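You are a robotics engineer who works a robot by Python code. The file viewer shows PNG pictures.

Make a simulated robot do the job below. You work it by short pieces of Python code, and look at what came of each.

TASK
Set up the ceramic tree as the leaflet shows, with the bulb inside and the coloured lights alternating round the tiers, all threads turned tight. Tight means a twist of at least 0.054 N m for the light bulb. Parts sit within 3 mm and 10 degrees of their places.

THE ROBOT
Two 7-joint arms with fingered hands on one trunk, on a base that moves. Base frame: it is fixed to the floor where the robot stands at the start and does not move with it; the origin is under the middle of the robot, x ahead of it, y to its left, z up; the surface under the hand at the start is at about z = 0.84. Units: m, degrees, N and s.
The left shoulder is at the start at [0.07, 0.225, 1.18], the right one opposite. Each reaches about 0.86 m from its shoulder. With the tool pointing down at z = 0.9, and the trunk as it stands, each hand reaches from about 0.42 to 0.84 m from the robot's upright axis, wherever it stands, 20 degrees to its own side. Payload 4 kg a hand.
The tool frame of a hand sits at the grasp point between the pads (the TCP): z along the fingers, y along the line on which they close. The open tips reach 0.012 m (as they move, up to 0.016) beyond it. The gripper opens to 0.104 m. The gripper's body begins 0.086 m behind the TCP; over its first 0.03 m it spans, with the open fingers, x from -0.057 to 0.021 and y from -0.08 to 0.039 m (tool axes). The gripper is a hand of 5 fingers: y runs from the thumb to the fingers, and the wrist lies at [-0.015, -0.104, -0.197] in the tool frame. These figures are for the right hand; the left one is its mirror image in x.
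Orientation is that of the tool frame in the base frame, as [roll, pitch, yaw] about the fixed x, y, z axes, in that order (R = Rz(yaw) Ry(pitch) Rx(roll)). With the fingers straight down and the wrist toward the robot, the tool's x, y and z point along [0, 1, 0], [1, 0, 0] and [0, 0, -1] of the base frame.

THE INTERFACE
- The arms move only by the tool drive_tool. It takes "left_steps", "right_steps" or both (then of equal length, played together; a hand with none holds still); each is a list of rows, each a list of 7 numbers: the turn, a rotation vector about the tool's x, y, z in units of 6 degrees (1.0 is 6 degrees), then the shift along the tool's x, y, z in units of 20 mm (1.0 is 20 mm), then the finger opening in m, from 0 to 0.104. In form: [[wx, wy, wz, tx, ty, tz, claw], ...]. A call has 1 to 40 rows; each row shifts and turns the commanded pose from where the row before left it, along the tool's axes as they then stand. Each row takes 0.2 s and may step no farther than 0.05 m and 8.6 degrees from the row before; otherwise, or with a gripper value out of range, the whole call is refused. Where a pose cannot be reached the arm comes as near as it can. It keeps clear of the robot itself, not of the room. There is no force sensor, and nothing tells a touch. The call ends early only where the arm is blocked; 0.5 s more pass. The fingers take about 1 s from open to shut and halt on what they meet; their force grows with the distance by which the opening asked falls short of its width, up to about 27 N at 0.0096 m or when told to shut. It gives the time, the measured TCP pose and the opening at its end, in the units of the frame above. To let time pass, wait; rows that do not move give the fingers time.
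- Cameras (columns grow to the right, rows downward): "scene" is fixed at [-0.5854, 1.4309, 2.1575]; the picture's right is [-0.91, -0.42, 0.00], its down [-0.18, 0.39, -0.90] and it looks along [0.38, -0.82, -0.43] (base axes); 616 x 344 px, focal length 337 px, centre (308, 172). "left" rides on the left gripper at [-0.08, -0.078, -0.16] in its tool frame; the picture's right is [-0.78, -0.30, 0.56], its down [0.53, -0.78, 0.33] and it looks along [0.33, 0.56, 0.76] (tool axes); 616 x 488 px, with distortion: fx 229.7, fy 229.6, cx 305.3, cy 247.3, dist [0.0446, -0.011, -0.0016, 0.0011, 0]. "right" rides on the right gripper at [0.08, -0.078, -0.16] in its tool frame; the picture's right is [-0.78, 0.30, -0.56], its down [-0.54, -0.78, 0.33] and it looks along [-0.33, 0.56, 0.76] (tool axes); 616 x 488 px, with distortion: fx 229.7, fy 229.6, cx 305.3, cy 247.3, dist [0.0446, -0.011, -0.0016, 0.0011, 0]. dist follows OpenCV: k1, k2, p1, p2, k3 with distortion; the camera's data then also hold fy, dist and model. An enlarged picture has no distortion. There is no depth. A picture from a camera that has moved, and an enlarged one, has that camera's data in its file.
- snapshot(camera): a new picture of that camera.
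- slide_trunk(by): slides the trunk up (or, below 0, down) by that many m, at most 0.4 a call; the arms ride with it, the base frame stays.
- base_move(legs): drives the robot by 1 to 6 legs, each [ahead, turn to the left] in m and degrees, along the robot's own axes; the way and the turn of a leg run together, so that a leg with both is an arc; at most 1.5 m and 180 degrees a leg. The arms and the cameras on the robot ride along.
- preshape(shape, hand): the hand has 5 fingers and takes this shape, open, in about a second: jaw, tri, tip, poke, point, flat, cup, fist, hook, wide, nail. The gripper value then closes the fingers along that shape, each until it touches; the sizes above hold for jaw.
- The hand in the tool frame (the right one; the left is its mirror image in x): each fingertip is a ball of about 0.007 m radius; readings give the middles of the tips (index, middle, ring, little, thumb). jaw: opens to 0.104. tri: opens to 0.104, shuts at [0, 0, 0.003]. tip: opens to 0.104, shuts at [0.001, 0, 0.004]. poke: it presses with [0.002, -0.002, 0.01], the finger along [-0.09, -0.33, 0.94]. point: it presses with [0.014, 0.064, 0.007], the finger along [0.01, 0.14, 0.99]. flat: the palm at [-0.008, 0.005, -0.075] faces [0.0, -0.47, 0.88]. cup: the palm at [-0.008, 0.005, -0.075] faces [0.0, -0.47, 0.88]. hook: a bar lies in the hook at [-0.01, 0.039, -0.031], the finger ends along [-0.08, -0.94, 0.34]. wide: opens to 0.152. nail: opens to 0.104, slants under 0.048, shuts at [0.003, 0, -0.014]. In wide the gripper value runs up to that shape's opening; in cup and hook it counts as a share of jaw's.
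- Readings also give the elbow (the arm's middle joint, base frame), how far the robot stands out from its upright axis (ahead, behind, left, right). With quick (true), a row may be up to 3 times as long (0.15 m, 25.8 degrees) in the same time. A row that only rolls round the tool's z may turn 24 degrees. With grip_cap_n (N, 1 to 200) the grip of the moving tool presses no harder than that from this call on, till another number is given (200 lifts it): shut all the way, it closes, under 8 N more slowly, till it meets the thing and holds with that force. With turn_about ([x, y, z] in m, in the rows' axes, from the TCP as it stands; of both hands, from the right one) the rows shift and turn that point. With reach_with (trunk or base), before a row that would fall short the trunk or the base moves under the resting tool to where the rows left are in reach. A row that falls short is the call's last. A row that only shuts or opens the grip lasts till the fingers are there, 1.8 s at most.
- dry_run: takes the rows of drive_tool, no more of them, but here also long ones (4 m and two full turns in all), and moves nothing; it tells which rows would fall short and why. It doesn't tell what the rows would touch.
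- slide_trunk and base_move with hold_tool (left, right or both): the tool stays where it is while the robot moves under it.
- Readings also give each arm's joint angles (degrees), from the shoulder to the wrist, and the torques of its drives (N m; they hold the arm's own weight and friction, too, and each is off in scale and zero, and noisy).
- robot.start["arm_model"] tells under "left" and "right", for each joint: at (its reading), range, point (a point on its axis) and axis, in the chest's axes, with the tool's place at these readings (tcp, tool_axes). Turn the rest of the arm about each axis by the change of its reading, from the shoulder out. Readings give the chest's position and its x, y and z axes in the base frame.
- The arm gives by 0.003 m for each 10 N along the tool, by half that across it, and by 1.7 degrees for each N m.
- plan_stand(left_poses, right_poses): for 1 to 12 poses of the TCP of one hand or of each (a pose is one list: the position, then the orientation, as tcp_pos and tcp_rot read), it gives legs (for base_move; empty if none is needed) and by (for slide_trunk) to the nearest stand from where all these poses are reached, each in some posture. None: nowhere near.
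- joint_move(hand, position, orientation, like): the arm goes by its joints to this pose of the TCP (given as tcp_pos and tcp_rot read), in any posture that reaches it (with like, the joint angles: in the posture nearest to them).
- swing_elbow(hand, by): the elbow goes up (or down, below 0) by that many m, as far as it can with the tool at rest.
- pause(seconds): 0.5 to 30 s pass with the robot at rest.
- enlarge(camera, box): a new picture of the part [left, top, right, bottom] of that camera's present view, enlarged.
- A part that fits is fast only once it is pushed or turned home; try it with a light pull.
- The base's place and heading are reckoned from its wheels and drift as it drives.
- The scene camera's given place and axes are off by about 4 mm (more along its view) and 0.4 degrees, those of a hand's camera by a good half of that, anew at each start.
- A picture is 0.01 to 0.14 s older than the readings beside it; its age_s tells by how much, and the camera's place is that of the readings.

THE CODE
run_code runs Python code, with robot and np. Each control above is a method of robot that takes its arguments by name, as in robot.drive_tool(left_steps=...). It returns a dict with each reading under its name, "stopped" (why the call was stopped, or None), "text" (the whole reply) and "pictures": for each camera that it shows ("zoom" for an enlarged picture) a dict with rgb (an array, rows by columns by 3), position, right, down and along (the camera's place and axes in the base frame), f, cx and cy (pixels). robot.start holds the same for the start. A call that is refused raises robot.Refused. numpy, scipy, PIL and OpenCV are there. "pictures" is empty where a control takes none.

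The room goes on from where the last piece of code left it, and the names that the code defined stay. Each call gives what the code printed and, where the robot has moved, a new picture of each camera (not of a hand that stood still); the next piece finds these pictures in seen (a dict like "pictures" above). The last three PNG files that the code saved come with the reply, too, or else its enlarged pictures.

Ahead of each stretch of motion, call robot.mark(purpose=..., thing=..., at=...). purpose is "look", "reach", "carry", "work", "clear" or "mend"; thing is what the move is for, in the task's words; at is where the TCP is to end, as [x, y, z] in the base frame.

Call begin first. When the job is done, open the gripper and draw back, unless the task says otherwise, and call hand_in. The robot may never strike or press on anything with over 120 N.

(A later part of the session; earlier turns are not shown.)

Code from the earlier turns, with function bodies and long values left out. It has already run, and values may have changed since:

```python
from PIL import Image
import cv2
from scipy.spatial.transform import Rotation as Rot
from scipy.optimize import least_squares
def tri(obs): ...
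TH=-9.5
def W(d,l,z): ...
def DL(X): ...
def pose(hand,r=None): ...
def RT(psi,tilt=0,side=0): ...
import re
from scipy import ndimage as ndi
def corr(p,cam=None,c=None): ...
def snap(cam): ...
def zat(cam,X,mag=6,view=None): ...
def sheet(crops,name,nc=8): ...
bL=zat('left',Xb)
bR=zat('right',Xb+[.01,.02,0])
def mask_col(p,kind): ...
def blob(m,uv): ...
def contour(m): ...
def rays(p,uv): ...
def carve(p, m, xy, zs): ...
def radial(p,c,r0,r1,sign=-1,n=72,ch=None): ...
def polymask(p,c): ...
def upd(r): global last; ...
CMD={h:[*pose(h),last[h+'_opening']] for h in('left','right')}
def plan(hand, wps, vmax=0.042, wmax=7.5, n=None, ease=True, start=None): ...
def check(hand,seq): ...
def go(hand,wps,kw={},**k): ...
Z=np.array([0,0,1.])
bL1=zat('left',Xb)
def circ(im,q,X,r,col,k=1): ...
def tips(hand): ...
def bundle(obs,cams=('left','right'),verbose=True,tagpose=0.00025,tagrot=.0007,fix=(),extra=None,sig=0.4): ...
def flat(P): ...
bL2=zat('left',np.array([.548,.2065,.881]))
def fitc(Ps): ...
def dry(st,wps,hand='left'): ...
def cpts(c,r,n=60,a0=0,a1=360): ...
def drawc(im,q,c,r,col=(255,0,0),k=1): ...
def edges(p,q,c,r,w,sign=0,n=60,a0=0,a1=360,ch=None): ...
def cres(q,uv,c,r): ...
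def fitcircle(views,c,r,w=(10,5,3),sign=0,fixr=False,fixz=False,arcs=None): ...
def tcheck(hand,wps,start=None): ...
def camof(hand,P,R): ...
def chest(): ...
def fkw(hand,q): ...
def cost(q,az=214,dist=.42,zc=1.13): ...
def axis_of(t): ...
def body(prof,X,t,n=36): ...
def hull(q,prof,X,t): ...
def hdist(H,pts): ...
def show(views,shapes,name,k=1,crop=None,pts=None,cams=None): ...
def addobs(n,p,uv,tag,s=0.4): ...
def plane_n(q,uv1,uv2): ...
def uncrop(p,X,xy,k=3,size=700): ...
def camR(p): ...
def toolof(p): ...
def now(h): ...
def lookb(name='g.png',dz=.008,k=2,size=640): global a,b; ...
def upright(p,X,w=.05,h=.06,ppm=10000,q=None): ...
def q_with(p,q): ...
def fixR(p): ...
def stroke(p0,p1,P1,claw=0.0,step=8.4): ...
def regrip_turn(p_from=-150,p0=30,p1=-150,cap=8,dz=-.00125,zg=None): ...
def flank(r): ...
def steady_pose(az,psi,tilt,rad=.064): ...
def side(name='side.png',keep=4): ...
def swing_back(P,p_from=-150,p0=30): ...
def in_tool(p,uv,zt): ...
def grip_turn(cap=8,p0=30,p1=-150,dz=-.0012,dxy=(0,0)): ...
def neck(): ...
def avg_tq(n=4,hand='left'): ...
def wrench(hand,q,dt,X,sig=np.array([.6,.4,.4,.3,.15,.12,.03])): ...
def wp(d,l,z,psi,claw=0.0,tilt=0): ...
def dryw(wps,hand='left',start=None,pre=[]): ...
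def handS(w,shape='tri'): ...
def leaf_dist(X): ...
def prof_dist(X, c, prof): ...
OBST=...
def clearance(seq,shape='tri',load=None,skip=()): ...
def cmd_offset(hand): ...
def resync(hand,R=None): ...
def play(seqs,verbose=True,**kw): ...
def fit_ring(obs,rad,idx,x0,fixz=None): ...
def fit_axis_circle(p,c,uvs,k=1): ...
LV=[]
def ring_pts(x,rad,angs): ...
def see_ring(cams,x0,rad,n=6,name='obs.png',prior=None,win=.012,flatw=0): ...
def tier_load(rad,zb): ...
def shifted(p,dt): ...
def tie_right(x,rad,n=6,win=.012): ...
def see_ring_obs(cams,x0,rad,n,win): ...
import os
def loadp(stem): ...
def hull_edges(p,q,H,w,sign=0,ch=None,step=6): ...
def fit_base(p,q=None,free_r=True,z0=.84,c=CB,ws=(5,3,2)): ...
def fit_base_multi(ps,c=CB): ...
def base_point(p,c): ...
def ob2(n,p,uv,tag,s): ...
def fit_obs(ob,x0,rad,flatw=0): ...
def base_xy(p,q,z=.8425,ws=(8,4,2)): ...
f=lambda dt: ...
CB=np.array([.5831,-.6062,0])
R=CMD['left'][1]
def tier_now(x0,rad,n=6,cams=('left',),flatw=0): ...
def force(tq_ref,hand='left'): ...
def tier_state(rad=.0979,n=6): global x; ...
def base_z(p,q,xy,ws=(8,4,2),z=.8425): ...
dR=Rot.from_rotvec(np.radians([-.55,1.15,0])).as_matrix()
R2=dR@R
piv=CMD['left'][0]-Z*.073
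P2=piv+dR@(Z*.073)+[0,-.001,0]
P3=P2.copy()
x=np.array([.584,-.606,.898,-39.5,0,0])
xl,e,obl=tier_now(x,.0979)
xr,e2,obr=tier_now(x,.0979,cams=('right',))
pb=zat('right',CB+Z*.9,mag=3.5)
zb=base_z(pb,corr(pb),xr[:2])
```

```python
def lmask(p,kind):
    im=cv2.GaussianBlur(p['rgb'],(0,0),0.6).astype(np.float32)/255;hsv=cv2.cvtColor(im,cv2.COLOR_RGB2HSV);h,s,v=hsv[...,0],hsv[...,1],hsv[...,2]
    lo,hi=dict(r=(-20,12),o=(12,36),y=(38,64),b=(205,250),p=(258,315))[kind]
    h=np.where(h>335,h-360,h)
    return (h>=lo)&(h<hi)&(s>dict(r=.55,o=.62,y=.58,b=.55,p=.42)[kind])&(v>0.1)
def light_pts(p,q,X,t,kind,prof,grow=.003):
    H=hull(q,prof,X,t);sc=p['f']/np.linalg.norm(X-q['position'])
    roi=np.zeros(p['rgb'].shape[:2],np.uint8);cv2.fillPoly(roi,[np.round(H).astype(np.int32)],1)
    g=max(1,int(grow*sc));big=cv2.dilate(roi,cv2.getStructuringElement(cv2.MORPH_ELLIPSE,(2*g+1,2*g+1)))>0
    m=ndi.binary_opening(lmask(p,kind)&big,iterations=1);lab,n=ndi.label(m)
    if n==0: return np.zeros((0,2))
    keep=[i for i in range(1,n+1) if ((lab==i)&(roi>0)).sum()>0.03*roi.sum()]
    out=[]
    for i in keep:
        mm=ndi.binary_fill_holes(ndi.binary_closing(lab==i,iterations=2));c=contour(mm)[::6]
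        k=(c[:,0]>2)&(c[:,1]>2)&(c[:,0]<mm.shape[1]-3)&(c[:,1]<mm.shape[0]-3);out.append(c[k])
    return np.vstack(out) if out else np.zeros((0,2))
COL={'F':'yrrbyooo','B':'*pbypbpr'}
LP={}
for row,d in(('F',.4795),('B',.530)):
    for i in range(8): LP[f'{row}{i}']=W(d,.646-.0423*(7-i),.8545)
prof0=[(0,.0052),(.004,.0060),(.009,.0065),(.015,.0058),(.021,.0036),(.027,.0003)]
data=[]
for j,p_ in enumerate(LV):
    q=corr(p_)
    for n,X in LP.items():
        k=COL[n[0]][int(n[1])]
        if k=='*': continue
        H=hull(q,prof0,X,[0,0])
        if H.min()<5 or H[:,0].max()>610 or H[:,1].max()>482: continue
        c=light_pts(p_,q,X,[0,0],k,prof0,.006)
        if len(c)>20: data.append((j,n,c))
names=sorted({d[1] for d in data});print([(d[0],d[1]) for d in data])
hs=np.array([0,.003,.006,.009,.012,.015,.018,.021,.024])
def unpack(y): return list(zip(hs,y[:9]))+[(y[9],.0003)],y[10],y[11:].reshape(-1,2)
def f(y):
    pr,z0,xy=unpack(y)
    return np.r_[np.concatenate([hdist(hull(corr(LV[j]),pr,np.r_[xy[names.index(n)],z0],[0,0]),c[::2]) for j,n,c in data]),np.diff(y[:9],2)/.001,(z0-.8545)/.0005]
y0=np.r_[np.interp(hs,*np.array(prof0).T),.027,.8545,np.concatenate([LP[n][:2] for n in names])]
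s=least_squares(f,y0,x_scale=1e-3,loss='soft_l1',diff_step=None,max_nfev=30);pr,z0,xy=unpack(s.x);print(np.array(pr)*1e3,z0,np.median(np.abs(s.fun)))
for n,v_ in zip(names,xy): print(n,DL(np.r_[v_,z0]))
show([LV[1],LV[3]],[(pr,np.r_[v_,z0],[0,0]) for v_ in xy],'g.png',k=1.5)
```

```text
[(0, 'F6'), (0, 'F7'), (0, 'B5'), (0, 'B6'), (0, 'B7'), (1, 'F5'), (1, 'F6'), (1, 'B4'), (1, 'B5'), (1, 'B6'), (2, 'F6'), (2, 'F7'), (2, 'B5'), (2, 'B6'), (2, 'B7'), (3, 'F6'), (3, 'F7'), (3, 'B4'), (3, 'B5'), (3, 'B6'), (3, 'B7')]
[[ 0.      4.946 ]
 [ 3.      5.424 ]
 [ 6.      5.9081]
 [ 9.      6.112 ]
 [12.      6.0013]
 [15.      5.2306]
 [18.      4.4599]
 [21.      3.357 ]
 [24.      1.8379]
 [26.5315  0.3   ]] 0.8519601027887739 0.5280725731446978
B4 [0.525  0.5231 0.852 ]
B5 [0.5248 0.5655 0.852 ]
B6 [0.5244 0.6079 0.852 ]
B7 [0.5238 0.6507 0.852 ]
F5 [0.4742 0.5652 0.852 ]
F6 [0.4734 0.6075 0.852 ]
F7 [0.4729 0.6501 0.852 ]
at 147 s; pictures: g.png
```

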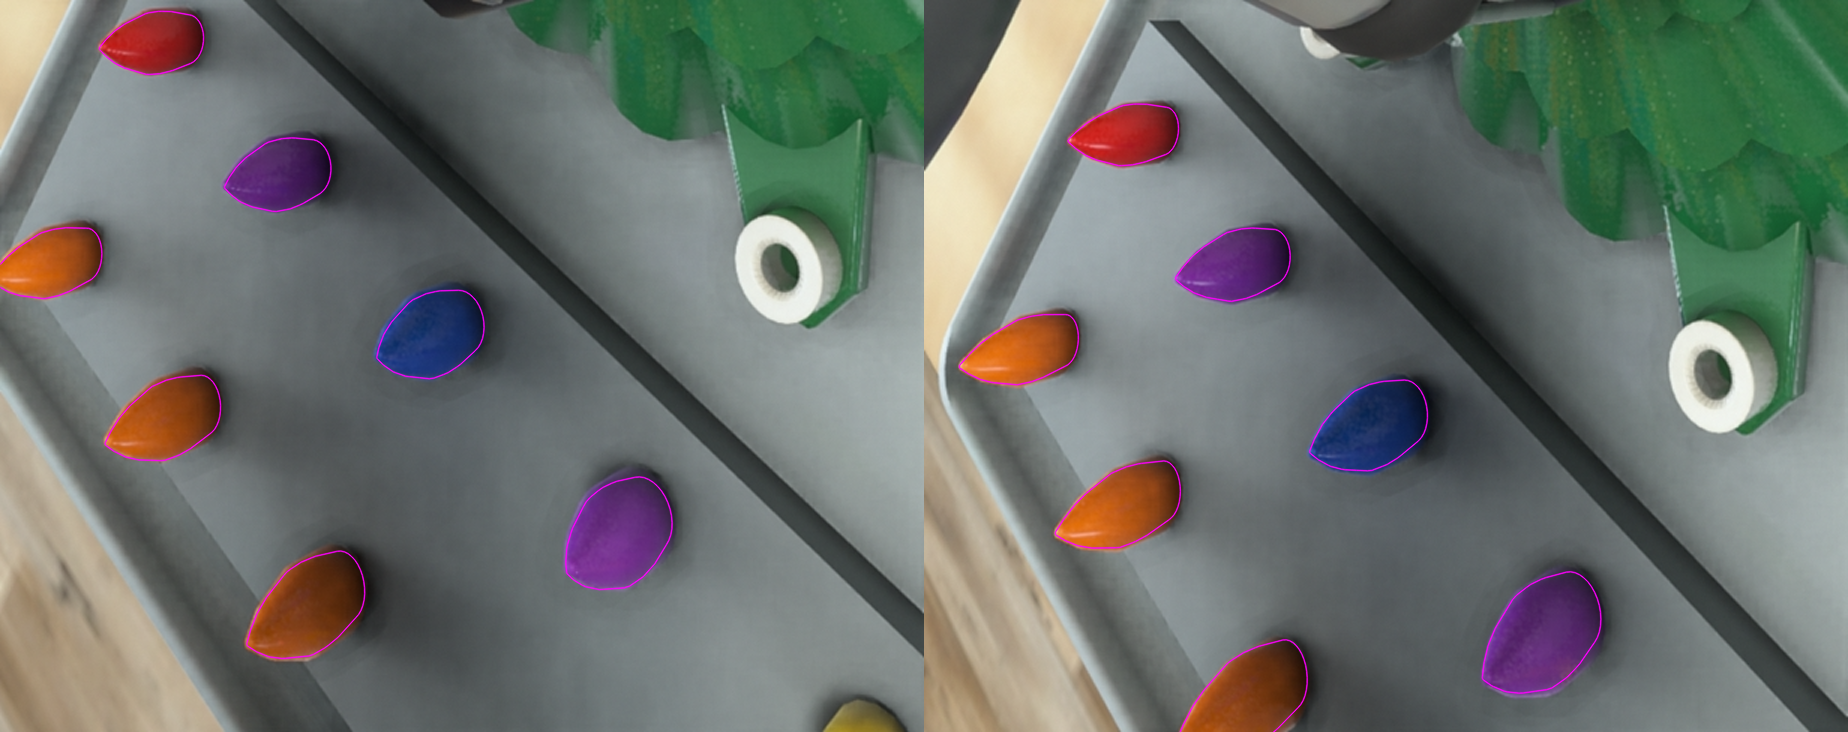

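```python
print('holder',tri([(corr(bL),369,103),(corr(bR),446,380),(corr(bL1),526,113),(corr(bL2),578,70)]),tri([(corr(bL),369,103),(corr(bL1),526,113),(corr(bL2),578,70)]))
PROF=[(0,.00495),(.003,.0054),(.006,.00585),(.0095,.0061),(.012,.00595),(.015,.0052),(.018,.0044),(.021,.0033),(.024,.0018),(.0264,.0003)]
TC=np.array([.5833,-.6062,0]);ZB=.8985;AB=-39.9
BIGP=[(0,.0656),(.0195,.0656),(.0195,.0566),(.027,.0566),(.027,.0426),(.088,-.012),(.088,-.018)]
OBST['base']=(TC,[(r,ZB+z) for r,z in BIGP]+[(.084,.84)])
def sockpos(rad,ang,z): return TC+[rad*np.cos(np.radians(ang)),rad*np.sin(np.radians(ang)),z]
def sight(cam,X):
    ts=np.linspace(.008,.2,40)[:,None];d=(cam-X)/np.linalg.norm(cam-X);return prof_dist(X+ts*d,*OBST['base']).min()
camR_=snap('right')['position']
def survey(X,psis,w=.022,reach=True):
    out=[]
    for ps in psis:
        R=RT(ps);P=X+Z*.014
        cl=clearance([(P,R,w)]).get('base',(.08,))[0];vis=sight(P+R@[-.08,-.078,-.16],X+Z*.002)
        rc=dryw([(P+Z*.07,R,0.),(P-Z*.004,R,0.)]) if reach else 'every'
        out.append(f"{ps}:{cl*1e3:.0f}/{vis*1e3:.0f}{'' if rc.startswith('every') else 'X'}")
    return ' '.join(out)
for k in range(6):
    ang=AB-60*k;X=sockpos(.0979,ang,ZB+.001);print(round((ang-TH)%360),'R sees',round(sight(camR_,X+Z*.002)*1e3),survey(X,[-125,-105,-85,-65,-45,-25,-5,15]))
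```

```text
holder (array([0.5826, 0.172 , 0.8535]), [0.0008, 0.0009, 0.0011, 0.001]) (array([0.5821, 0.172 , 0.8554]), [0.0007, 0.0012, 0.0005])
330 R sees 18 -125:10/21X -105:13/20X -85:9/20 -65:6/20 -45:4/20 -25:4/21 -5:5/22 15:8/23X
270 R sees 24 -125:6/20X -105:4/20 -85:4/21 -65:5/22 -45:8/23 -25:11/24 -5:12/25 15:8/25X
210 R sees 25 -125:5/22 -105:8/23 -85:11/24 -65:12/25 -45:8/25 -25:4/26 -5:2/26 15:2/25
150 R sees 21 -125:12/25 -105:8/25 -85:4/26 -65:2/26 -45:2/25 -25:3/25 -5:2/24 15:3/23
90 R sees 13 -125:2/26 -105:2/25 -85:3/25 -65:2/24 -45:3/23 -25:6/22 -5:10/21 15:13/20
30 R sees -7 -125:2/24 -105:3/23 -85:6/22 -65:10/21 -45:13/20 -25:9/20 -5:6/20 15:4/20
at 147 s; pictures: scene
```

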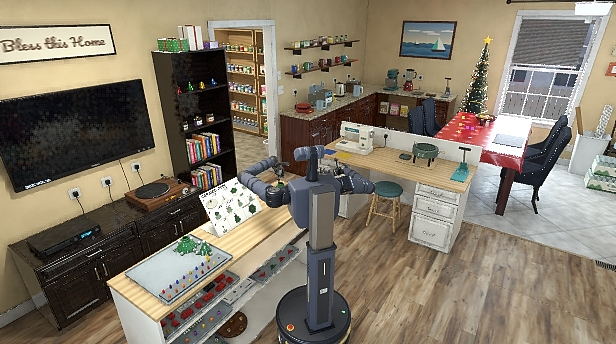

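```python
def handS(w,shape='tri'):
    h=w/2
    S=[]
    for sx in(-1,1):
        S+=[(sx*.009,h+.007,.004,.0075),(sx*.0095,h+.016-.08*h,-.009,.011),(sx*.0095,.024+.7*h,-.023,.010),(sx*.010,.033+.45*h,-.037,.012),(sx*.011,.034+.2*h,-.062,.011)]
    S+=[(-.012,.028,-.09,.015),(.015,.028,-.09,.015),(.044,.022,-.09,.015),(.03,.03,-.04,.012),(.047,.02,-.05,.012),(.025,-.003,-.05,.01),(.027,.013,-.04,.011),(.04,.003,-.052,.01),
       (0,-h-.007,.003,.008),(0,-h-.013+.15*h,-.02,.012),(0,-.028-.45*h,-.05,.015),(-.004,-.048,-.085,.022),(.015,-.05,-.12,.035),(.015,-.07,-.15,.045),(.015,-.104,-.197,.055),(-.085,-.088,-.175,.035)]
    return np.array(S)
ZH=.854
for row,d in(('F',.4755),('B',.5262)):
    for i in range(8): LP[f'{row}{i}']=W(d+.0005*(5-i),.648-.0423*(7-i),ZH)
LPROF=[(0,.0268),(.0033,.021),(.0061,.011),(.0061,0)]
for n,X in LP.items():
    if n!='B0': OBST[n]=(X,[(r,ZH+z) for r,z in LPROF])
OBST['star']=(LP['B0'],[(0,.903),(.012,.895),(.022,.89),(.022,.854)])
OBST['mid']=(np.array([.7935,.206,0]),[(0,.93),(.027,.925),(.027,.906),(.083,.866),(.083,.84)]);OBST['top']=(np.array([.659,.194,0]),[(0,.931),(.012,.93),(.057,.866),(.057,.84)])
GZ=.0137   # TCP over the light's foot
def pick_survey(n,psis):
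    out=[]
    for ps in psis:
        cl=clearance([(LP[n]+Z*GZ,RT(ps),.022)],skip=(n,));out.append(f"{ps}:{min([v[0] for v in cl.values()]+[.08])*1e3:.0f}")
    print(n,' '.join(out))
pick_survey('F4',range(30,136,15))
def to_tray(X,psi,claw=.024,h=.04):
    d,l,_=DL(X);P0=CMD['left'][0];d0,l0,z0=DL(P0)
    zt=max(1.02,z0)
    return [wp(.64,-.28,zt,-55,claw),wp(.63,-.04,max(1.03,zt-.02),-32,claw),wp(.60,.19,1.01,min(15,psi-25),claw),wp(d+.02,l-.04 if l>.42 else l-.015,ZH+GZ+h+.04,psi-4,claw),(X+Z*(GZ+h),RT(psi),claw)]
sl=plan('left',to_tray(LP['F4'],48));c_=check('left',sl);print(len(sl),clearance(sl),c_)
```

```text
F4 30:9 45:7 60:2 75:0 90:4 105:1 120:1 135:6
28 {'leaf': (0.076, 5, 14), 'base': (0.026, 0, 0), 'top': (0.056, 20, 0), 'star': (0.069, 22, 18), 'F2': (0.063, 25, 18), 'F3': (0.031, 27, 18), 'F4': (0.023, 27, 18), 'F5': (0.025, 27, 5), 'F6': (0.058, 27, 6), 'B2': (0.07, 24, 0), 'B3': (0.052, 26, 0), 'B4': (0.032, 27, 0), 'B5': (0.041, 27, 1), 'B6': (0.067, 27, 6)} left hand would fall short: row 13, 20, 21, 22, 23, 24, 25, 26, 27, 28 (row 13: joint 4 at its end (1 is at the shoulder); short by 0.018 m and 4.0 degrees; another posture of the arm reaches the last pose; with reach_with the robot looks for a place from which the rows are in reach)
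at 147 s; pictures: scene
```

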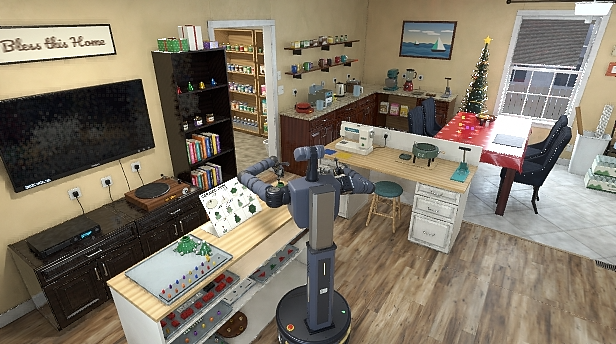

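```python
def mids(zm=1.04,dm=.665,off=-30,claw=.024):
    return [wp(dm-.005,-.26,zm-.005,-37+off*.7,claw),wp(dm,-.03,zm,-4+off,claw),wp(dm-.02,.20,zm-.015,32+off*.6,claw)]
def to_tray(X,psi,claw=.024,h=.04,**k):
    d,l,_=DL(X)
    return mids(claw=claw,**k)+[wp(d+.03,l-.035 if l>.42 else l-.01,ZH+GZ+h+.045,psi-4,claw),(X+Z*(GZ+h),RT(psi),claw)]
def brief(t):
    if t.startswith('every'): return 'ok'
    m=re.search(r'row (\d+): ([^(;]*)',t);return f'{m.group(1)}:{m.group(2).strip()[:14]}' if m else t[:30]
for n in('F4','B7','B3','F1','F0'):
    out=[]
    for psi in(30,48,70,90,110,135):
        sl=plan('left',to_tray(LP[n],psi)+[(LP[n]+Z*GZ,RT(psi),.024)]);out.append(f'{psi} {brief(check("left",sl))}')
    print(n,out,clearance(sl).get('leaf'))
```

```text
F4 ['30 ok', '48 ok', '70 ok', '90 ok', '110 ok', '135 ok'] (0.065, 5, 14)
B7 ['30 ok', '48 ok', '70 ok', '90 ok', '110 ok', '135 ok'] (0.065, 5, 14)
B3 ['30 ok', '48 ok', '70 ok', '90 ok', '110 ok', '135 ok'] (0.065, 5, 14)
F1 ['30 ok', '48 ok', '70 ok', '90 ok', '110 ok', '135 ok'] (0.065, 5, 14)
F0 ['30 ok', '48 ok', '70 ok', '90 ok', '110 ok', '135 ok'] (0.065, 5, 14)
at 147 s; pictures: scene
```

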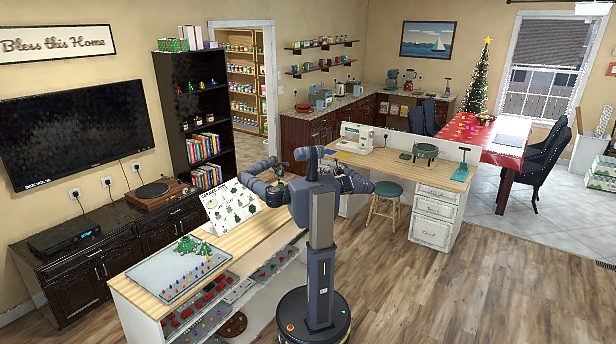

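```python
def fit_light(views,cams,X0,kind,prof=None,free=(0,1),t0=(0,0),prior=None,iters=(.005,.0025)):
    # free: indices into (x,y,z,tx,ty)
    prof=prof or PROF;y=np.r_[X0,t0].astype(float);free=list(free);y0=y.copy();sg=np.array(prior or [1,1,1,1,1.])
    for g in iters:
        C=[light_pts(p,q,y[:3],y[3:],kind,prof,g) for p,q in zip(views,cams)]
        if sum(len(c) for c in C)<12: return None
        def f(v):
            yy=y.copy();yy[free]=v
            return np.r_[np.concatenate([hdist(hull(q,prof,yy[:3],yy[3:]),c) for q,c in zip(cams,C) if len(c)]),(yy-y0)[free]/sg[free]]
        def fr(v):
            e=f(v);n=len(e)-len(free);d=e[:n];e[:n]=np.sign(d)*np.sqrt(np.where(d<0,np.log1p(d*d),4*np.log1p(d*d/4)));return e
        y[free]=least_squares(f,y[free],x_scale=np.array([1e-3,1e-3,1e-3,.03,.03])[free],loss='soft_l1',f_scale=2).x
        s=least_squares(fr,y[free],x_scale=np.array([1e-3,1e-3,1e-3,.03,.03])[free]);y[free]=s.x
    e=f(s.x)[:-len(free)]
    return y,C,round(float((np.abs(e)<1.2).mean()),2)
def hover_light(n,psi):
    X=LP[n];robot.mark(purpose='reach',thing=NAME[COL[n[0]][int(n[1])]]+' light',at=[float(v) for v in X+Z*GZ])
    wl=to_tray(X-TB,psi,h=.035);sl=plan('left',wl);c_=check('left',sl+[(X-TB+Z*GZ,RT(psi),.024)]);cl=clearance(sl)
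    bad={k:v for k,v in cl.items() if v[0]<.012}
    if not c_.startswith('every') or bad: raise RuntimeError(f'{c_} {bad}')
    return play({'left':sl})
NAME=dict(y='yellow',r='red',b='blue',o='orange',p='purple');TB=np.array([-.003,.001,0])
def measure_light(n,show_=True):
    k=COL[n[0]][int(n[1])];p=zat('left',LP[n]+Z*.012);y,C,g=fit_light([p],[corr(p)],LP[n],k)
    Pp,Rp=toolof(p);print(n,'at',y[:3],'moved',np.round((y[:3]-LP[n])*1e3,1),'good',g,'in tool',Rp.T@(y[:3]-Pp),'pic',Pp,'reading',pose('left')[0])
    if show_: show([p],[(PROF,y[:3],y[3:])],'g.png',k=1.3,pts=C)
    return y[:3],Pp,g
r=hover_light('F4',40);print(r['left_elbow'],r['chest position'])
Xl,Pp,g=measure_light('F4')
```

```text
left t 154.0 P [0.556  0.4336 0.9014] err mm [-2.5 -0.8 -1.3] deg [-0.1 -0.1  0.2] open 0.0243 q [162.6, 146.8, -56.6, 89.0, 21.7, -96.5, -33.7]
[0.3859, 0.1406, 0.9327] [0.1016, -0.1701, 1.1846]
F4 at [0.5576 0.4376 0.854 ] moved [2.1 2.2 0. ] good 0.52 in tool [0.0035 0.0033 0.0481] pic [0.5566 0.433  0.9021] reading [0.556  0.4336 0.9014]
at 154 s; pictures: scene, left, g.png
```

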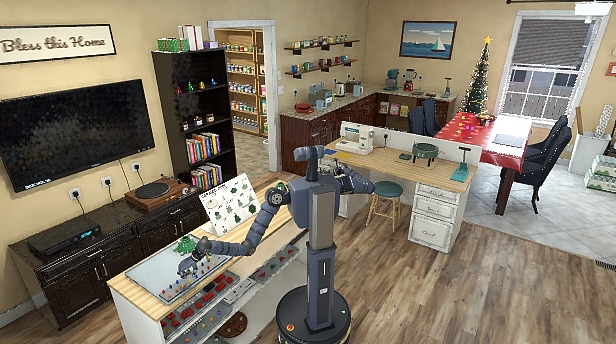

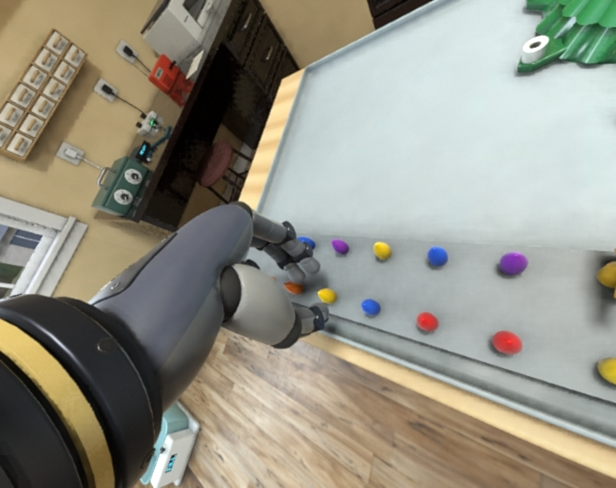

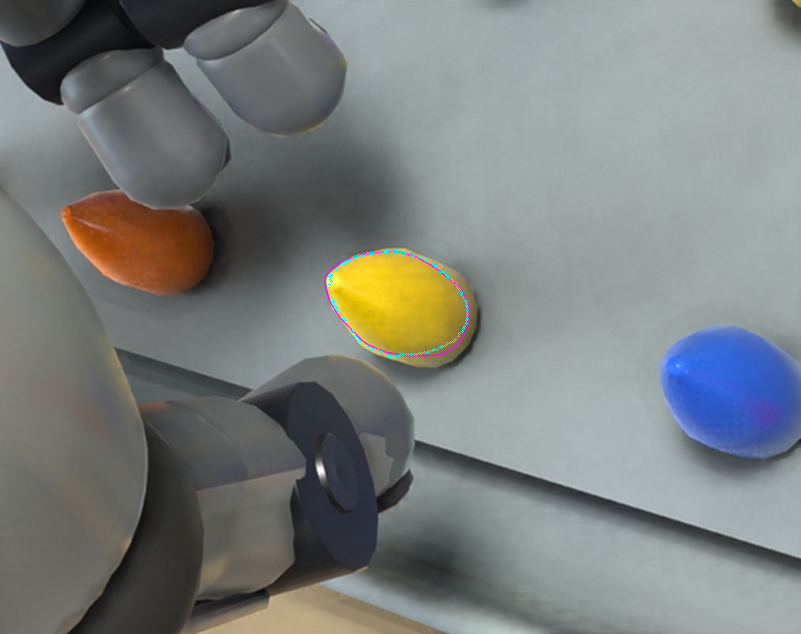

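```python
def lab_of(p):
    if 'lab' not in p: p['lab']=cv2.GaussianBlur(cv2.cvtColor(p['rgb'].astype(np.float32)/255,cv2.COLOR_RGB2Lab),(0,0),0.8)
    return p['lab']
def light_edges(p,q,X,t,kind,prof,w=.0013,n=48):
    H=hull(q,prof,X,t);sc=p['f']/((X-q['position'])@q['along']);lab=lab_of(p)
    if 'm'+kind not in p: p['m'+kind]=ndi.binary_fill_holes(ndi.binary_opening(lmask(p,kind)))
    m=p['m'+kind]
    Hc=np.vstack([H,H[:1]]);s=np.r_[0,np.cumsum(np.linalg.norm(np.diff(Hc,axis=0),axis=1))]
    ss=np.linspace(0,s[-1],n,endpoint=False);f=lambda t:np.c_[np.interp(t%s[-1],s,Hc[:,0]),np.interp(t%s[-1],s,Hc[:,1])]
    A=f(ss);T=f(ss+2)-f(ss-2);N=np.c_[T[:,1],-T[:,0]];N/=np.linalg.norm(N,axis=1)[:,None];N*=np.sign(((A-H.mean(0))*N).sum(1))[:,None]
    ts=np.arange(-w*sc,w*sc+.01,.25);out=[]
    for a,nn in zip(A,N):
        xy=a+ts[:,None]*nn
        if xy.min()<8 or xy[:,0].max()>m.shape[1]-9 or xy[:,1].max()>m.shape[0]-9: continue
        V=np.array([ndi.map_coordinates(lab[...,c],xy.T[::-1],order=1) for c in range(3)])
        g=np.linalg.norm(np.gradient(V,axis=1)*np.array([.6,1,1])[:,None],axis=0)*4;i=np.argmax(g)
        if not(0<i<len(g)-1) or g[i]<2: continue
        ins=[xy[i]-nn*k*sc for k in(.0006,.0012,.0018)];o_=xy[i]+nn*.0007*sc
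        at=lambda z:m[int(np.clip(round(z[1]),0,m.shape[0]-1)),int(np.clip(round(z[0]),0,m.shape[1]-1))]
        if any(at(z) for z in ins) and not at(o_): out.append(xy[i])
    return np.array(out).reshape(-1,2)
view=snap('left');data=[];VV=[]
for n in['F1','F2','F3','F4','B1','B2','B3','B4','F0']:
    k=COL[n[0]][int(n[1])];p_=zat('left',LP[n]+Z*.012,5,view)
    if p_ is None: continue
    rr_=fit_light([p_],[corr(p_)],LP[n],k)
    if rr_: data.append([p_,n,k,rr_[0][:3]])
for p_ in LV[1::2]:
    for n in['F6','B5','B6','B7']:
        k=COL[n[0]][int(n[1])];rr_=fit_light([p_],[corr(p_)],LP[n],k)
        if rr_: data.append([p_,n,k,rr_[0][:3]])
pr=PROF
hs=np.array([0,.003,.006,.009,.012,.015,.018,.021,.024])
for it in range(2):
    E=[light_edges(p_,corr(p_),X,[0,0],k,pr,.0016 if it==0 else .001) for p_,n,k,X in data]
    def f(y):
        pr=list(zip(hs,y[:9]))+[(y[9],.0003)];xy=y[10:].reshape(-1,2)
        return np.r_[np.concatenate([hdist(hull(corr(d[0]),pr,np.r_[v,ZH],[0,0]),e) for d,v,e in zip(data,xy,E)]),np.diff(y[:9],2)/.0005]
    y0=np.r_[np.interp(hs,*np.array(pr).T),pr[-1][0],np.concatenate([d[3][:2] for d in data])]
    s=least_squares(f,y0,x_scale=1e-3,loss='soft_l1',max_nfev=15);pr=list(zip(hs,s.x[:9]))+[(s.x[9],.0003)]
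    for d,v_ in zip(data,s.x[10:].reshape(-1,2)): d[3]=np.r_[v_,ZH]
print(np.array(pr)*1e3,np.median(np.abs(s.fun)))
for d,e in zip(data,E): print(d[1],DL(d[3]),len(e))
ims=[]
for d,e in zip(data,E):
    show([d[0]],[(pr,d[3],[0,0])],'t.png',k=1,crop=(d[3]+Z*.012,200),pts=[e]);ims.append(np.array(Image.open('t.png')))
sheet(ims,'g.png',6);os.remove('t.png')
```

```text
[[ 0.      6.4397]
 [ 3.      6.4916]
 [ 6.      6.5565]
 [ 9.      6.6434]
 [12.      6.112 ]
 [15.      5.1865]
 [18.      4.2238]
 [21.      2.7512]
 [24.      1.2112]
 [25.412   0.3   ]] 0.46620259762352134
F1 [0.4786 0.3955 0.854 ] 39
F2 [0.4784 0.4386 0.854 ] 42
F3 [0.478  0.4812 0.854 ] 42
F4 [0.4777 0.5241 0.854 ] 43
B1 [0.5297 0.3959 0.854 ] 47
B2 [0.5293 0.4387 0.854 ] 39
B3 [0.529  0.4816 0.854 ] 41
B4 [0.5285 0.5242 0.854 ] 45
F6 [0.4743 0.6074 0.854 ] 46
B5 [0.5251 0.5657 0.854 ] 48
B6 [0.5247 0.6081 0.854 ] 47
B7 [0.5245 0.6504 0.854 ] 35
F6 [0.4741 0.607  0.854 ] 46
B5 [0.525  0.5652 0.854 ] 47
B6 [0.5247 0.6076 0.854 ] 48
B7 [0.5243 0.6499 0.854 ] 48
at 154 s; pictures: g.png
```

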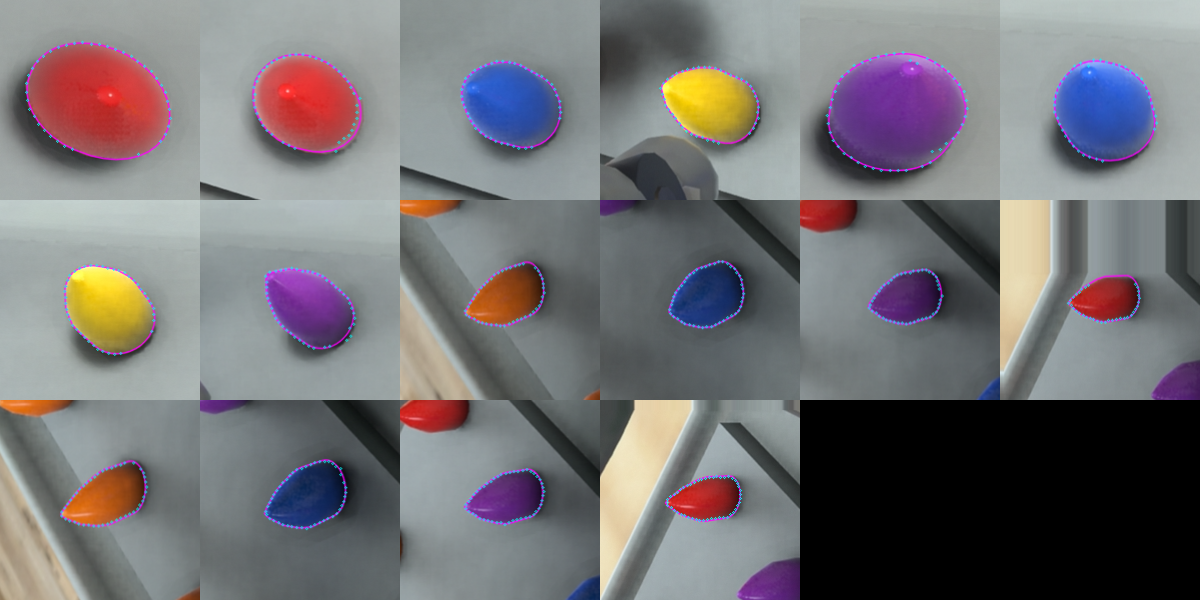

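```python
def gridX(g,n):
    a=np.radians(g[3]);dd=np.array([np.cos(a),np.sin(a),0]);ll=np.array([-dd[1],dd[0],0])
    return g[:3]+ll*.042*(int(n[1])-4)+dd*(.05 if n[0]=='B' else 0)
grp=[0]*8+[1]*4+[2]*4
def f(y):
    pr=list(zip(hs,y[:9]))+[(y[9],.0003)];G=y[10:].reshape(-1,4)
    return np.r_[np.concatenate([hdist(hull(corr(d[0]),pr,gridX(G[g],d[1]),[0,0]),e) for d,g,e in zip(data,grp,E)]),np.diff(y[:9],2)/.0005]
y0=np.r_[np.array(pr)[:9,1],pr[-1][0],np.tile(np.r_[data[3][3][:2],.8565,-9],3)]
s=least_squares(f,y0,x_scale=np.r_[[1e-3]*10,[1e-3,1e-3,1e-3,.3]*3],loss='soft_l1',max_nfev=25)
PROF=list(zip(hs,s.x[:9]))+[(s.x[9],.0003)];G=s.x[10:].reshape(-1,4);print(np.array(PROF).T*1e3,G,np.median(np.abs(s.fun)))
Pp,Rp=toolof(data[3][0]);print(Pp,pose('left')[0],Rp.T@(G[0][:3]-Pp))
for d in (data[8],data[12]): print(toolof(d[0])[0])
```

```text
[[ 0.      3.      6.      9.     12.     15.     18.     21.     24.     25.498 ]
 [ 6.1684  6.4312  6.3592  6.4796  6.2063  5.1912  4.1736  2.776   0.9033  0.3   ]] [[ 0.5571  0.4358  0.8576 -9.0613]
 [ 0.5565  0.4363  0.856  -8.9129]
 [ 0.5563  0.4359  0.8557 -8.9453]] 0.44709912709352295
[0.5566 0.433  0.9021] [0.556  0.4336 0.9014] [0.0023 0.0019 0.0445]
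[0.7438 0.4498 0.9597]
[0.7428 0.4482 0.9176]
at 154 s; pictures: none, as the robot has not moved
```

```python
PROF=[(0,.0063),(.003,.00645),(.009,.0065),(.012,.0062),(.015,.0052),(.018,.0042),(.021,.0028),(.024,.0010),(.0255,.0003)]
GRID=np.array([.5567,.4360,.8562,-8.97]);ZH=.8562;GZ=.012
for n in LP:
    LP[n]=gridX(GRID,n)
    if n!='B0': OBST[n]=(LP[n],[(r,ZH+z) for r,z in [(0,.026),(.004,.018),(.0065,.011),(.0065,0)]])
OBST['star']=(LP['B0'],OBST['star'][1])
NAT=np.array([.0003,.0015,GZ])
def fit_light2(views,cams,X0,kind,free=(0,1),t0=(0,0),prior=None,ws=(.0016,.001),prof=None):
    prof=prof or PROF;y=np.r_[X0,t0].astype(float);free=list(free);y0=y.copy();sg=np.array(prior or [1,1,1,1,1.])
    for w in ws:
        C=[light_edges(p,q,y[:3],y[3:],kind,prof,w) for p,q in zip(views,cams)]
        if sum(len(c) for c in C)<8: return y,C,0.
        def f(v):
            yy=y.copy();yy[free]=v
            return np.r_[np.concatenate([hdist(hull(q,prof,yy[:3],yy[3:]),c) for q,c in zip(cams,C) if len(c)]),(yy-y0)[free]/sg[free]]
        s=least_squares(f,y[free],x_scale=np.array([1e-3,1e-3,1e-3,.03,.03])[free],loss='cauchy',f_scale=1);y[free]=s.x
    return y,C,round(float((np.abs(s.fun[:-len(free)])<1.2).mean()),2)
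R=CMD['left'][1];off=Rp.T@(G[0][:3]-Pp)
Pg=CMD['left'][0]+R@(off-NAT)
sl=plan('left',[(np.r_[Pg[:2],Pg[2]+.02],R,.023),(Pg,R,.022)],vmax=.014);c_=check('left',sl);print(c_,clearance(sl,skip=('F4',)))
if c_.startswith('every'):
    r=play({'left':sl})
    p=zat('left',LP['F4']+Z*.012);Pp,Rp=toolof(p);y,C,g=fit_light2([p],[corr(p)],Pp+Rp@NAT,'y',free=(0,1,2),ws=(.003,.0016,.001));print(Rp.T@(y[:3]-Pp),g,len(C[0]),y)
    show([p],[(PROF,y[:3],y[3:])],'g.png',k=1.3,pts=C)
```

```text
every row is in reach {'F2': (0.058, 3, 19), 'F3': (0.019, 3, 18), 'F5': (0.009, 3, 6), 'F6': (0.038, 3, 13), 'F7': (0.074, 3, 14), 'B3': (0.04, 3, 1), 'B4': (0.01, 3, 1), 'B5': (0.024, 3, 6), 'B6': (0.051, 3, 8)}
left t 155.2 P [0.5529 0.4352 0.87  ] err mm [-5.  -1.1 -0.2] deg [-0.2 -0.   0.2] open 0.0229 q [167.8, 146.5, -54.2, 86.6, 17.4, -94.0, -40.2]
[-0.001   0.0043  0.0138] 0.95 39 [0.5565 0.4364 0.8558 0.     0.    ]
at 155 s; pictures: scene, left, g.png
```

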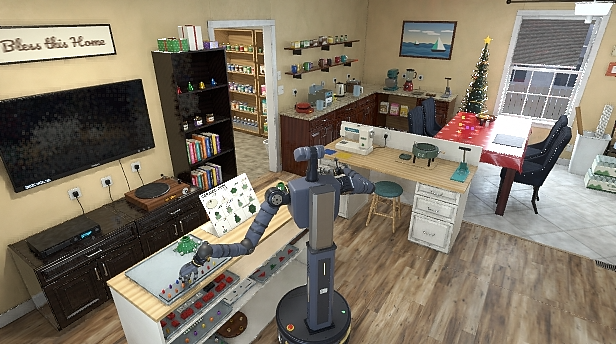

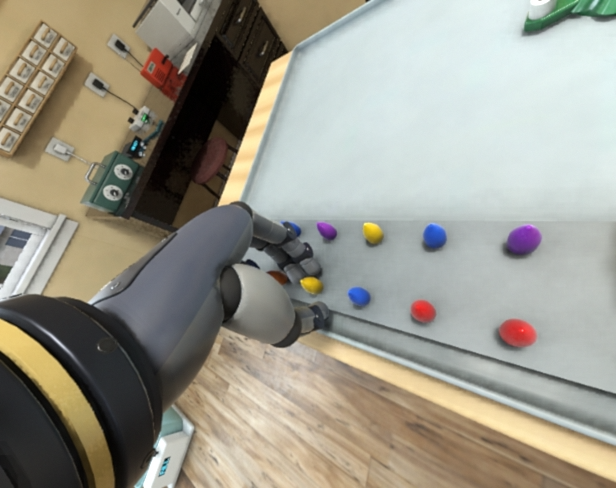

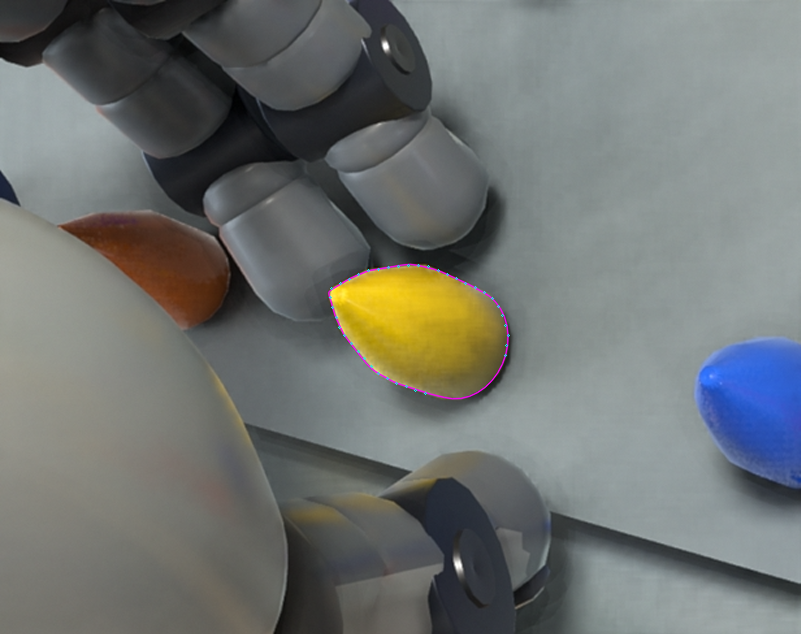

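```python
off=Rp.T@(y[:3]-Pp);Pg=CMD['left'][0]+R@(off-NAT)
r=play({'left':[(Pg,R,.019),(Pg,R,0.0)]},grip_cap_n=6);print(r['left_fingertips'])
def held_left(kind,X0=None,name='g.png'):
    Pp,Rp=now('left');X0=NAT if X0 is None else X0
    p=zat('left',Pp+Rp@(X0-Z*.012));y,C,g=fit_light2([p],[corr(p)],Pp+Rp@X0,kind,free=(0,1,2,3,4),prior=[.003,.003,.002,.1,.1],ws=(.003,.0016,.001))
    print('held',Rp.T@(y[:3]-Pp),'lean deg',np.degrees(y[3:]).round(1),g,len(C[0]),y[:3]);show([p],[(PROF,y[:3],y[3:])],name,k=1.3,pts=C);return y,p
y,p=held_left('y')
```

```text
left t 156.6 P [0.5571 0.4369 0.8684] err mm [-3.8  0.3 -0.1] deg [-0.1  0.   0.2] open 0.005 q [167.9, 146.4, -54.6, 86.2, 17.2, -93.5, -40.0]
[[-0.009, 0.0099, 0.0036], [0.009, 0.0079, 0.0035], [0.0251, -0.0064, -0.0572], [0.0358, -0.0082, -0.0641], [-0.0003, -0.0109, 0.0024]]
held [0.     0.0013 0.0124] lean deg [0.4 0.2] 0.84 37 [0.5567 0.4366 0.8561]
at 157 s; pictures: scene, left, g.png
```

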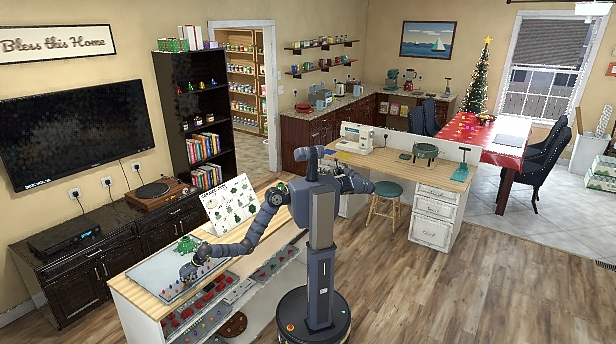

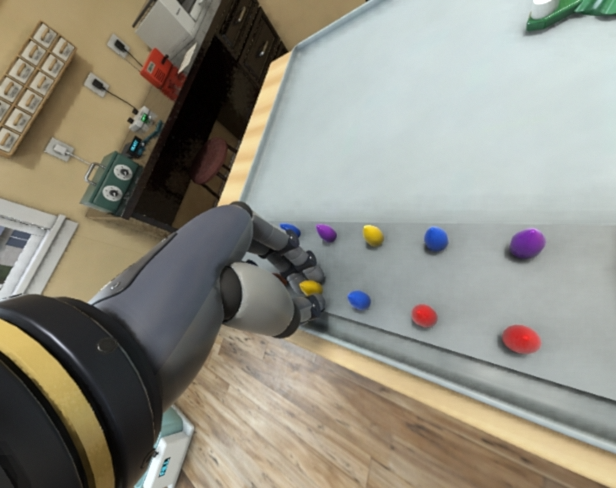

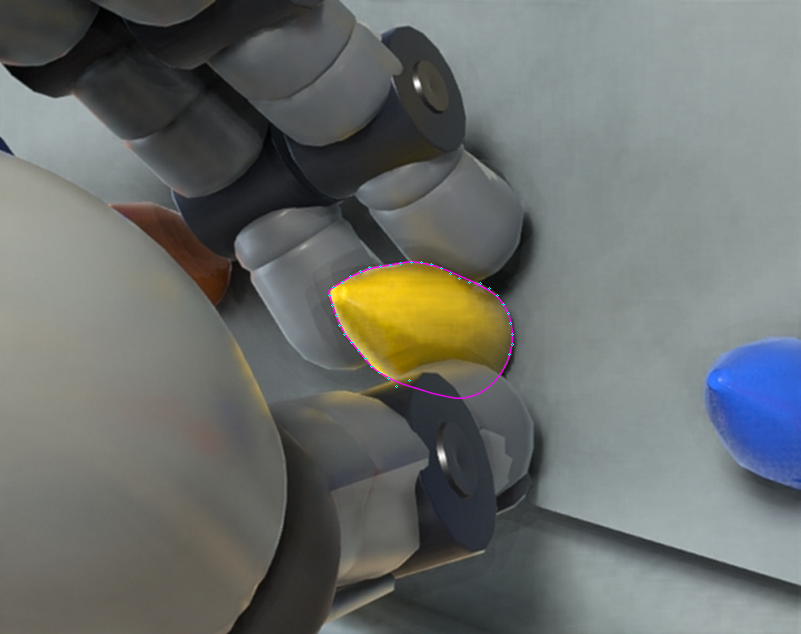

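```python
XS=sockpos(.0979,AB-120,ZB+.001)
robot.mark(purpose='carry',thing='yellow light',at=[float(v) for v in XS+Z*GZ])
r=play({'left':[(Pg+Z*h,R,0.0) for h in(.003,.008,.015,.026,.04)]});print(r['left_fingertips'])
y,p=held_left('y')
```

```text
left t 158.0 P [0.5572 0.4355 0.9093] err mm [-3.7 -1.1  0.8] deg [-0.1  0.   0.2] open 0.004 q [165.7, 143.3, -54.2, 88.2, 17.2, -98.6, -37.5]
[[-0.009, 0.0099, 0.0036], [0.0083, 0.0064, 0.0043], [0.0251, -0.0055, -0.0648], [0.0374, -0.0053, -0.0702], [-0.0003, -0.0109, 0.0024]]
held [0.0004 0.0028 0.0144] lean deg [1.  1.5] 0.71 38 [0.5591 0.4365 0.8949]
at 158 s; pictures: scene, left, g.png
```

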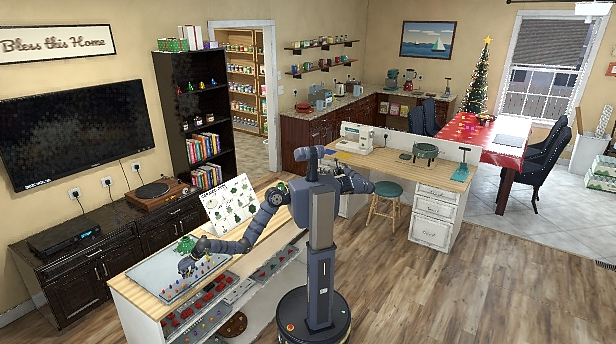

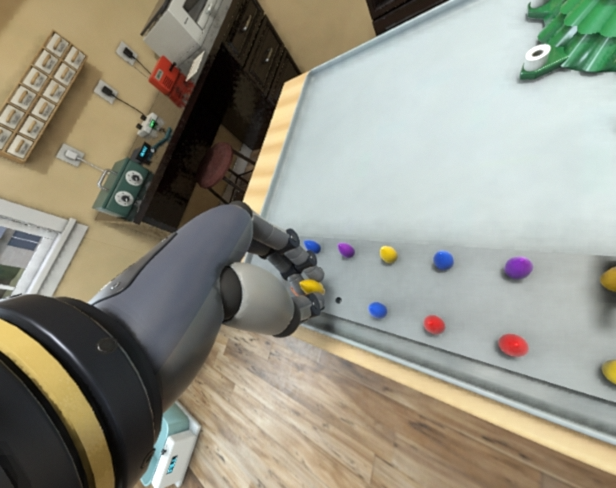

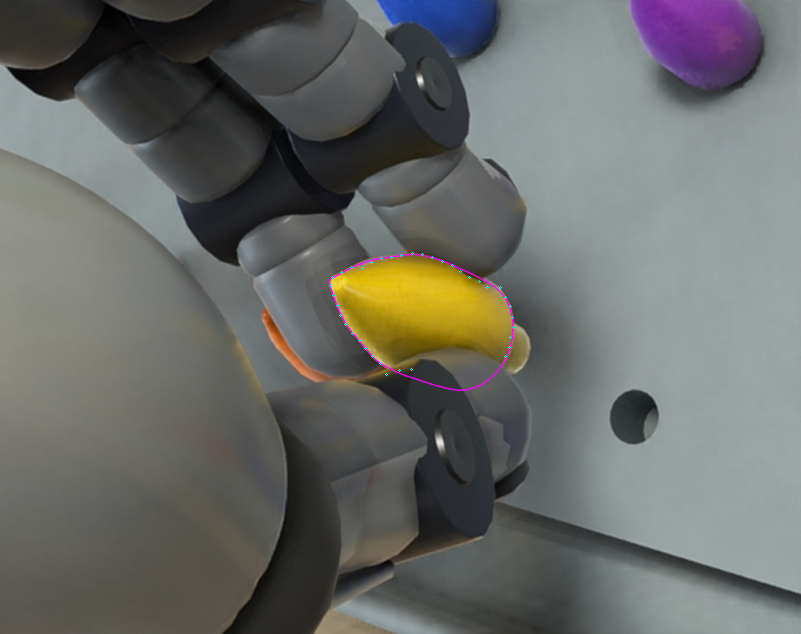

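```python
OBST.pop('F4')
TT=np.array([.0012,-.0005,.0005])   # actual minus commanded near the tree
LIGHT_LOAD=(.008,np.array([[0,.002,.018,.006]]))
def to_tree(X,psi,h=.02,zm=1.04):
    P0=CMD['left'][0];d0,l0,z0=DL(P0);ps0=np.degrees(np.arctan2(*CMD['left'][1][[1,0],1]))-TH
    R=RT(psi);Pe=X+Z*h-R@[NAT[0],NAT[1],NAT[2]+.001]-TT;d,l,z=DL(Pe)
    m=mids(zm=max(zm,z+.02),claw=0.0)[::-1]
    return [wp(d0+.03,l0-.04 if l0>.42 else l0-.01,max(z0+.04,.95),ps0-4,0.0)]+m+[wp(d-.004,l+.012,max(z+.06,1.005),psi+(-55-psi)*.15,0.0),(Pe,R,0.0)]
sl=plan('left',to_tree(XS,-70));c_=check('left',sl);cl=clearance(sl,load=LIGHT_LOAD);print(len(sl),c_,cl)
if c_.startswith('every') and min(v[0] for v in cl.values())>.01:
    r=play({'left':sl});print(r['left_fingertips'],r['left_elbow'])
    a=zat('left',XS+Z*.018);b=zat('right',XS+Z*.025);show([a,b],[(XS,.007)],'g.png',k=1.5)
```

```text
32 every row is in reach {'leaf': (0.064, 18, 13), 'base': (0.022, 31, 26), 'top': (0.054, 6, 26), 'star': (0.079, 4, 26), 'F2': (0.069, 1, 18), 'F3': (0.036, 0, 18), 'F5': (0.044, 0, 5), 'F6': (0.078, 0, 6), 'B1': (0.077, 3, 26), 'B2': (0.059, 2, 26), 'B3': (0.044, 1, 26), 'B4': (0.035, 0, 0), 'B5': (0.052, 0, 6)}
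left t 164.9 P [ 0.4885 -0.6383  0.9297] err mm [-1.1 -0.4 -2.3] deg [-0.2 -0.1  0.4] open 0.0046 q [100.2, 12.0, -114.7, 83.2, 73.4, -40.6, 50.6]
[[-0.009, 0.0099, 0.0036], [0.0083, 0.0064, 0.0043], [0.0257, -0.0038, -0.065], [0.037, -0.0057, -0.0702], [-0.0001, -0.0104, 0.0032]] [0.5716, -0.2558, 1.2317]
at 165 s; pictures: scene, left, g.png
```

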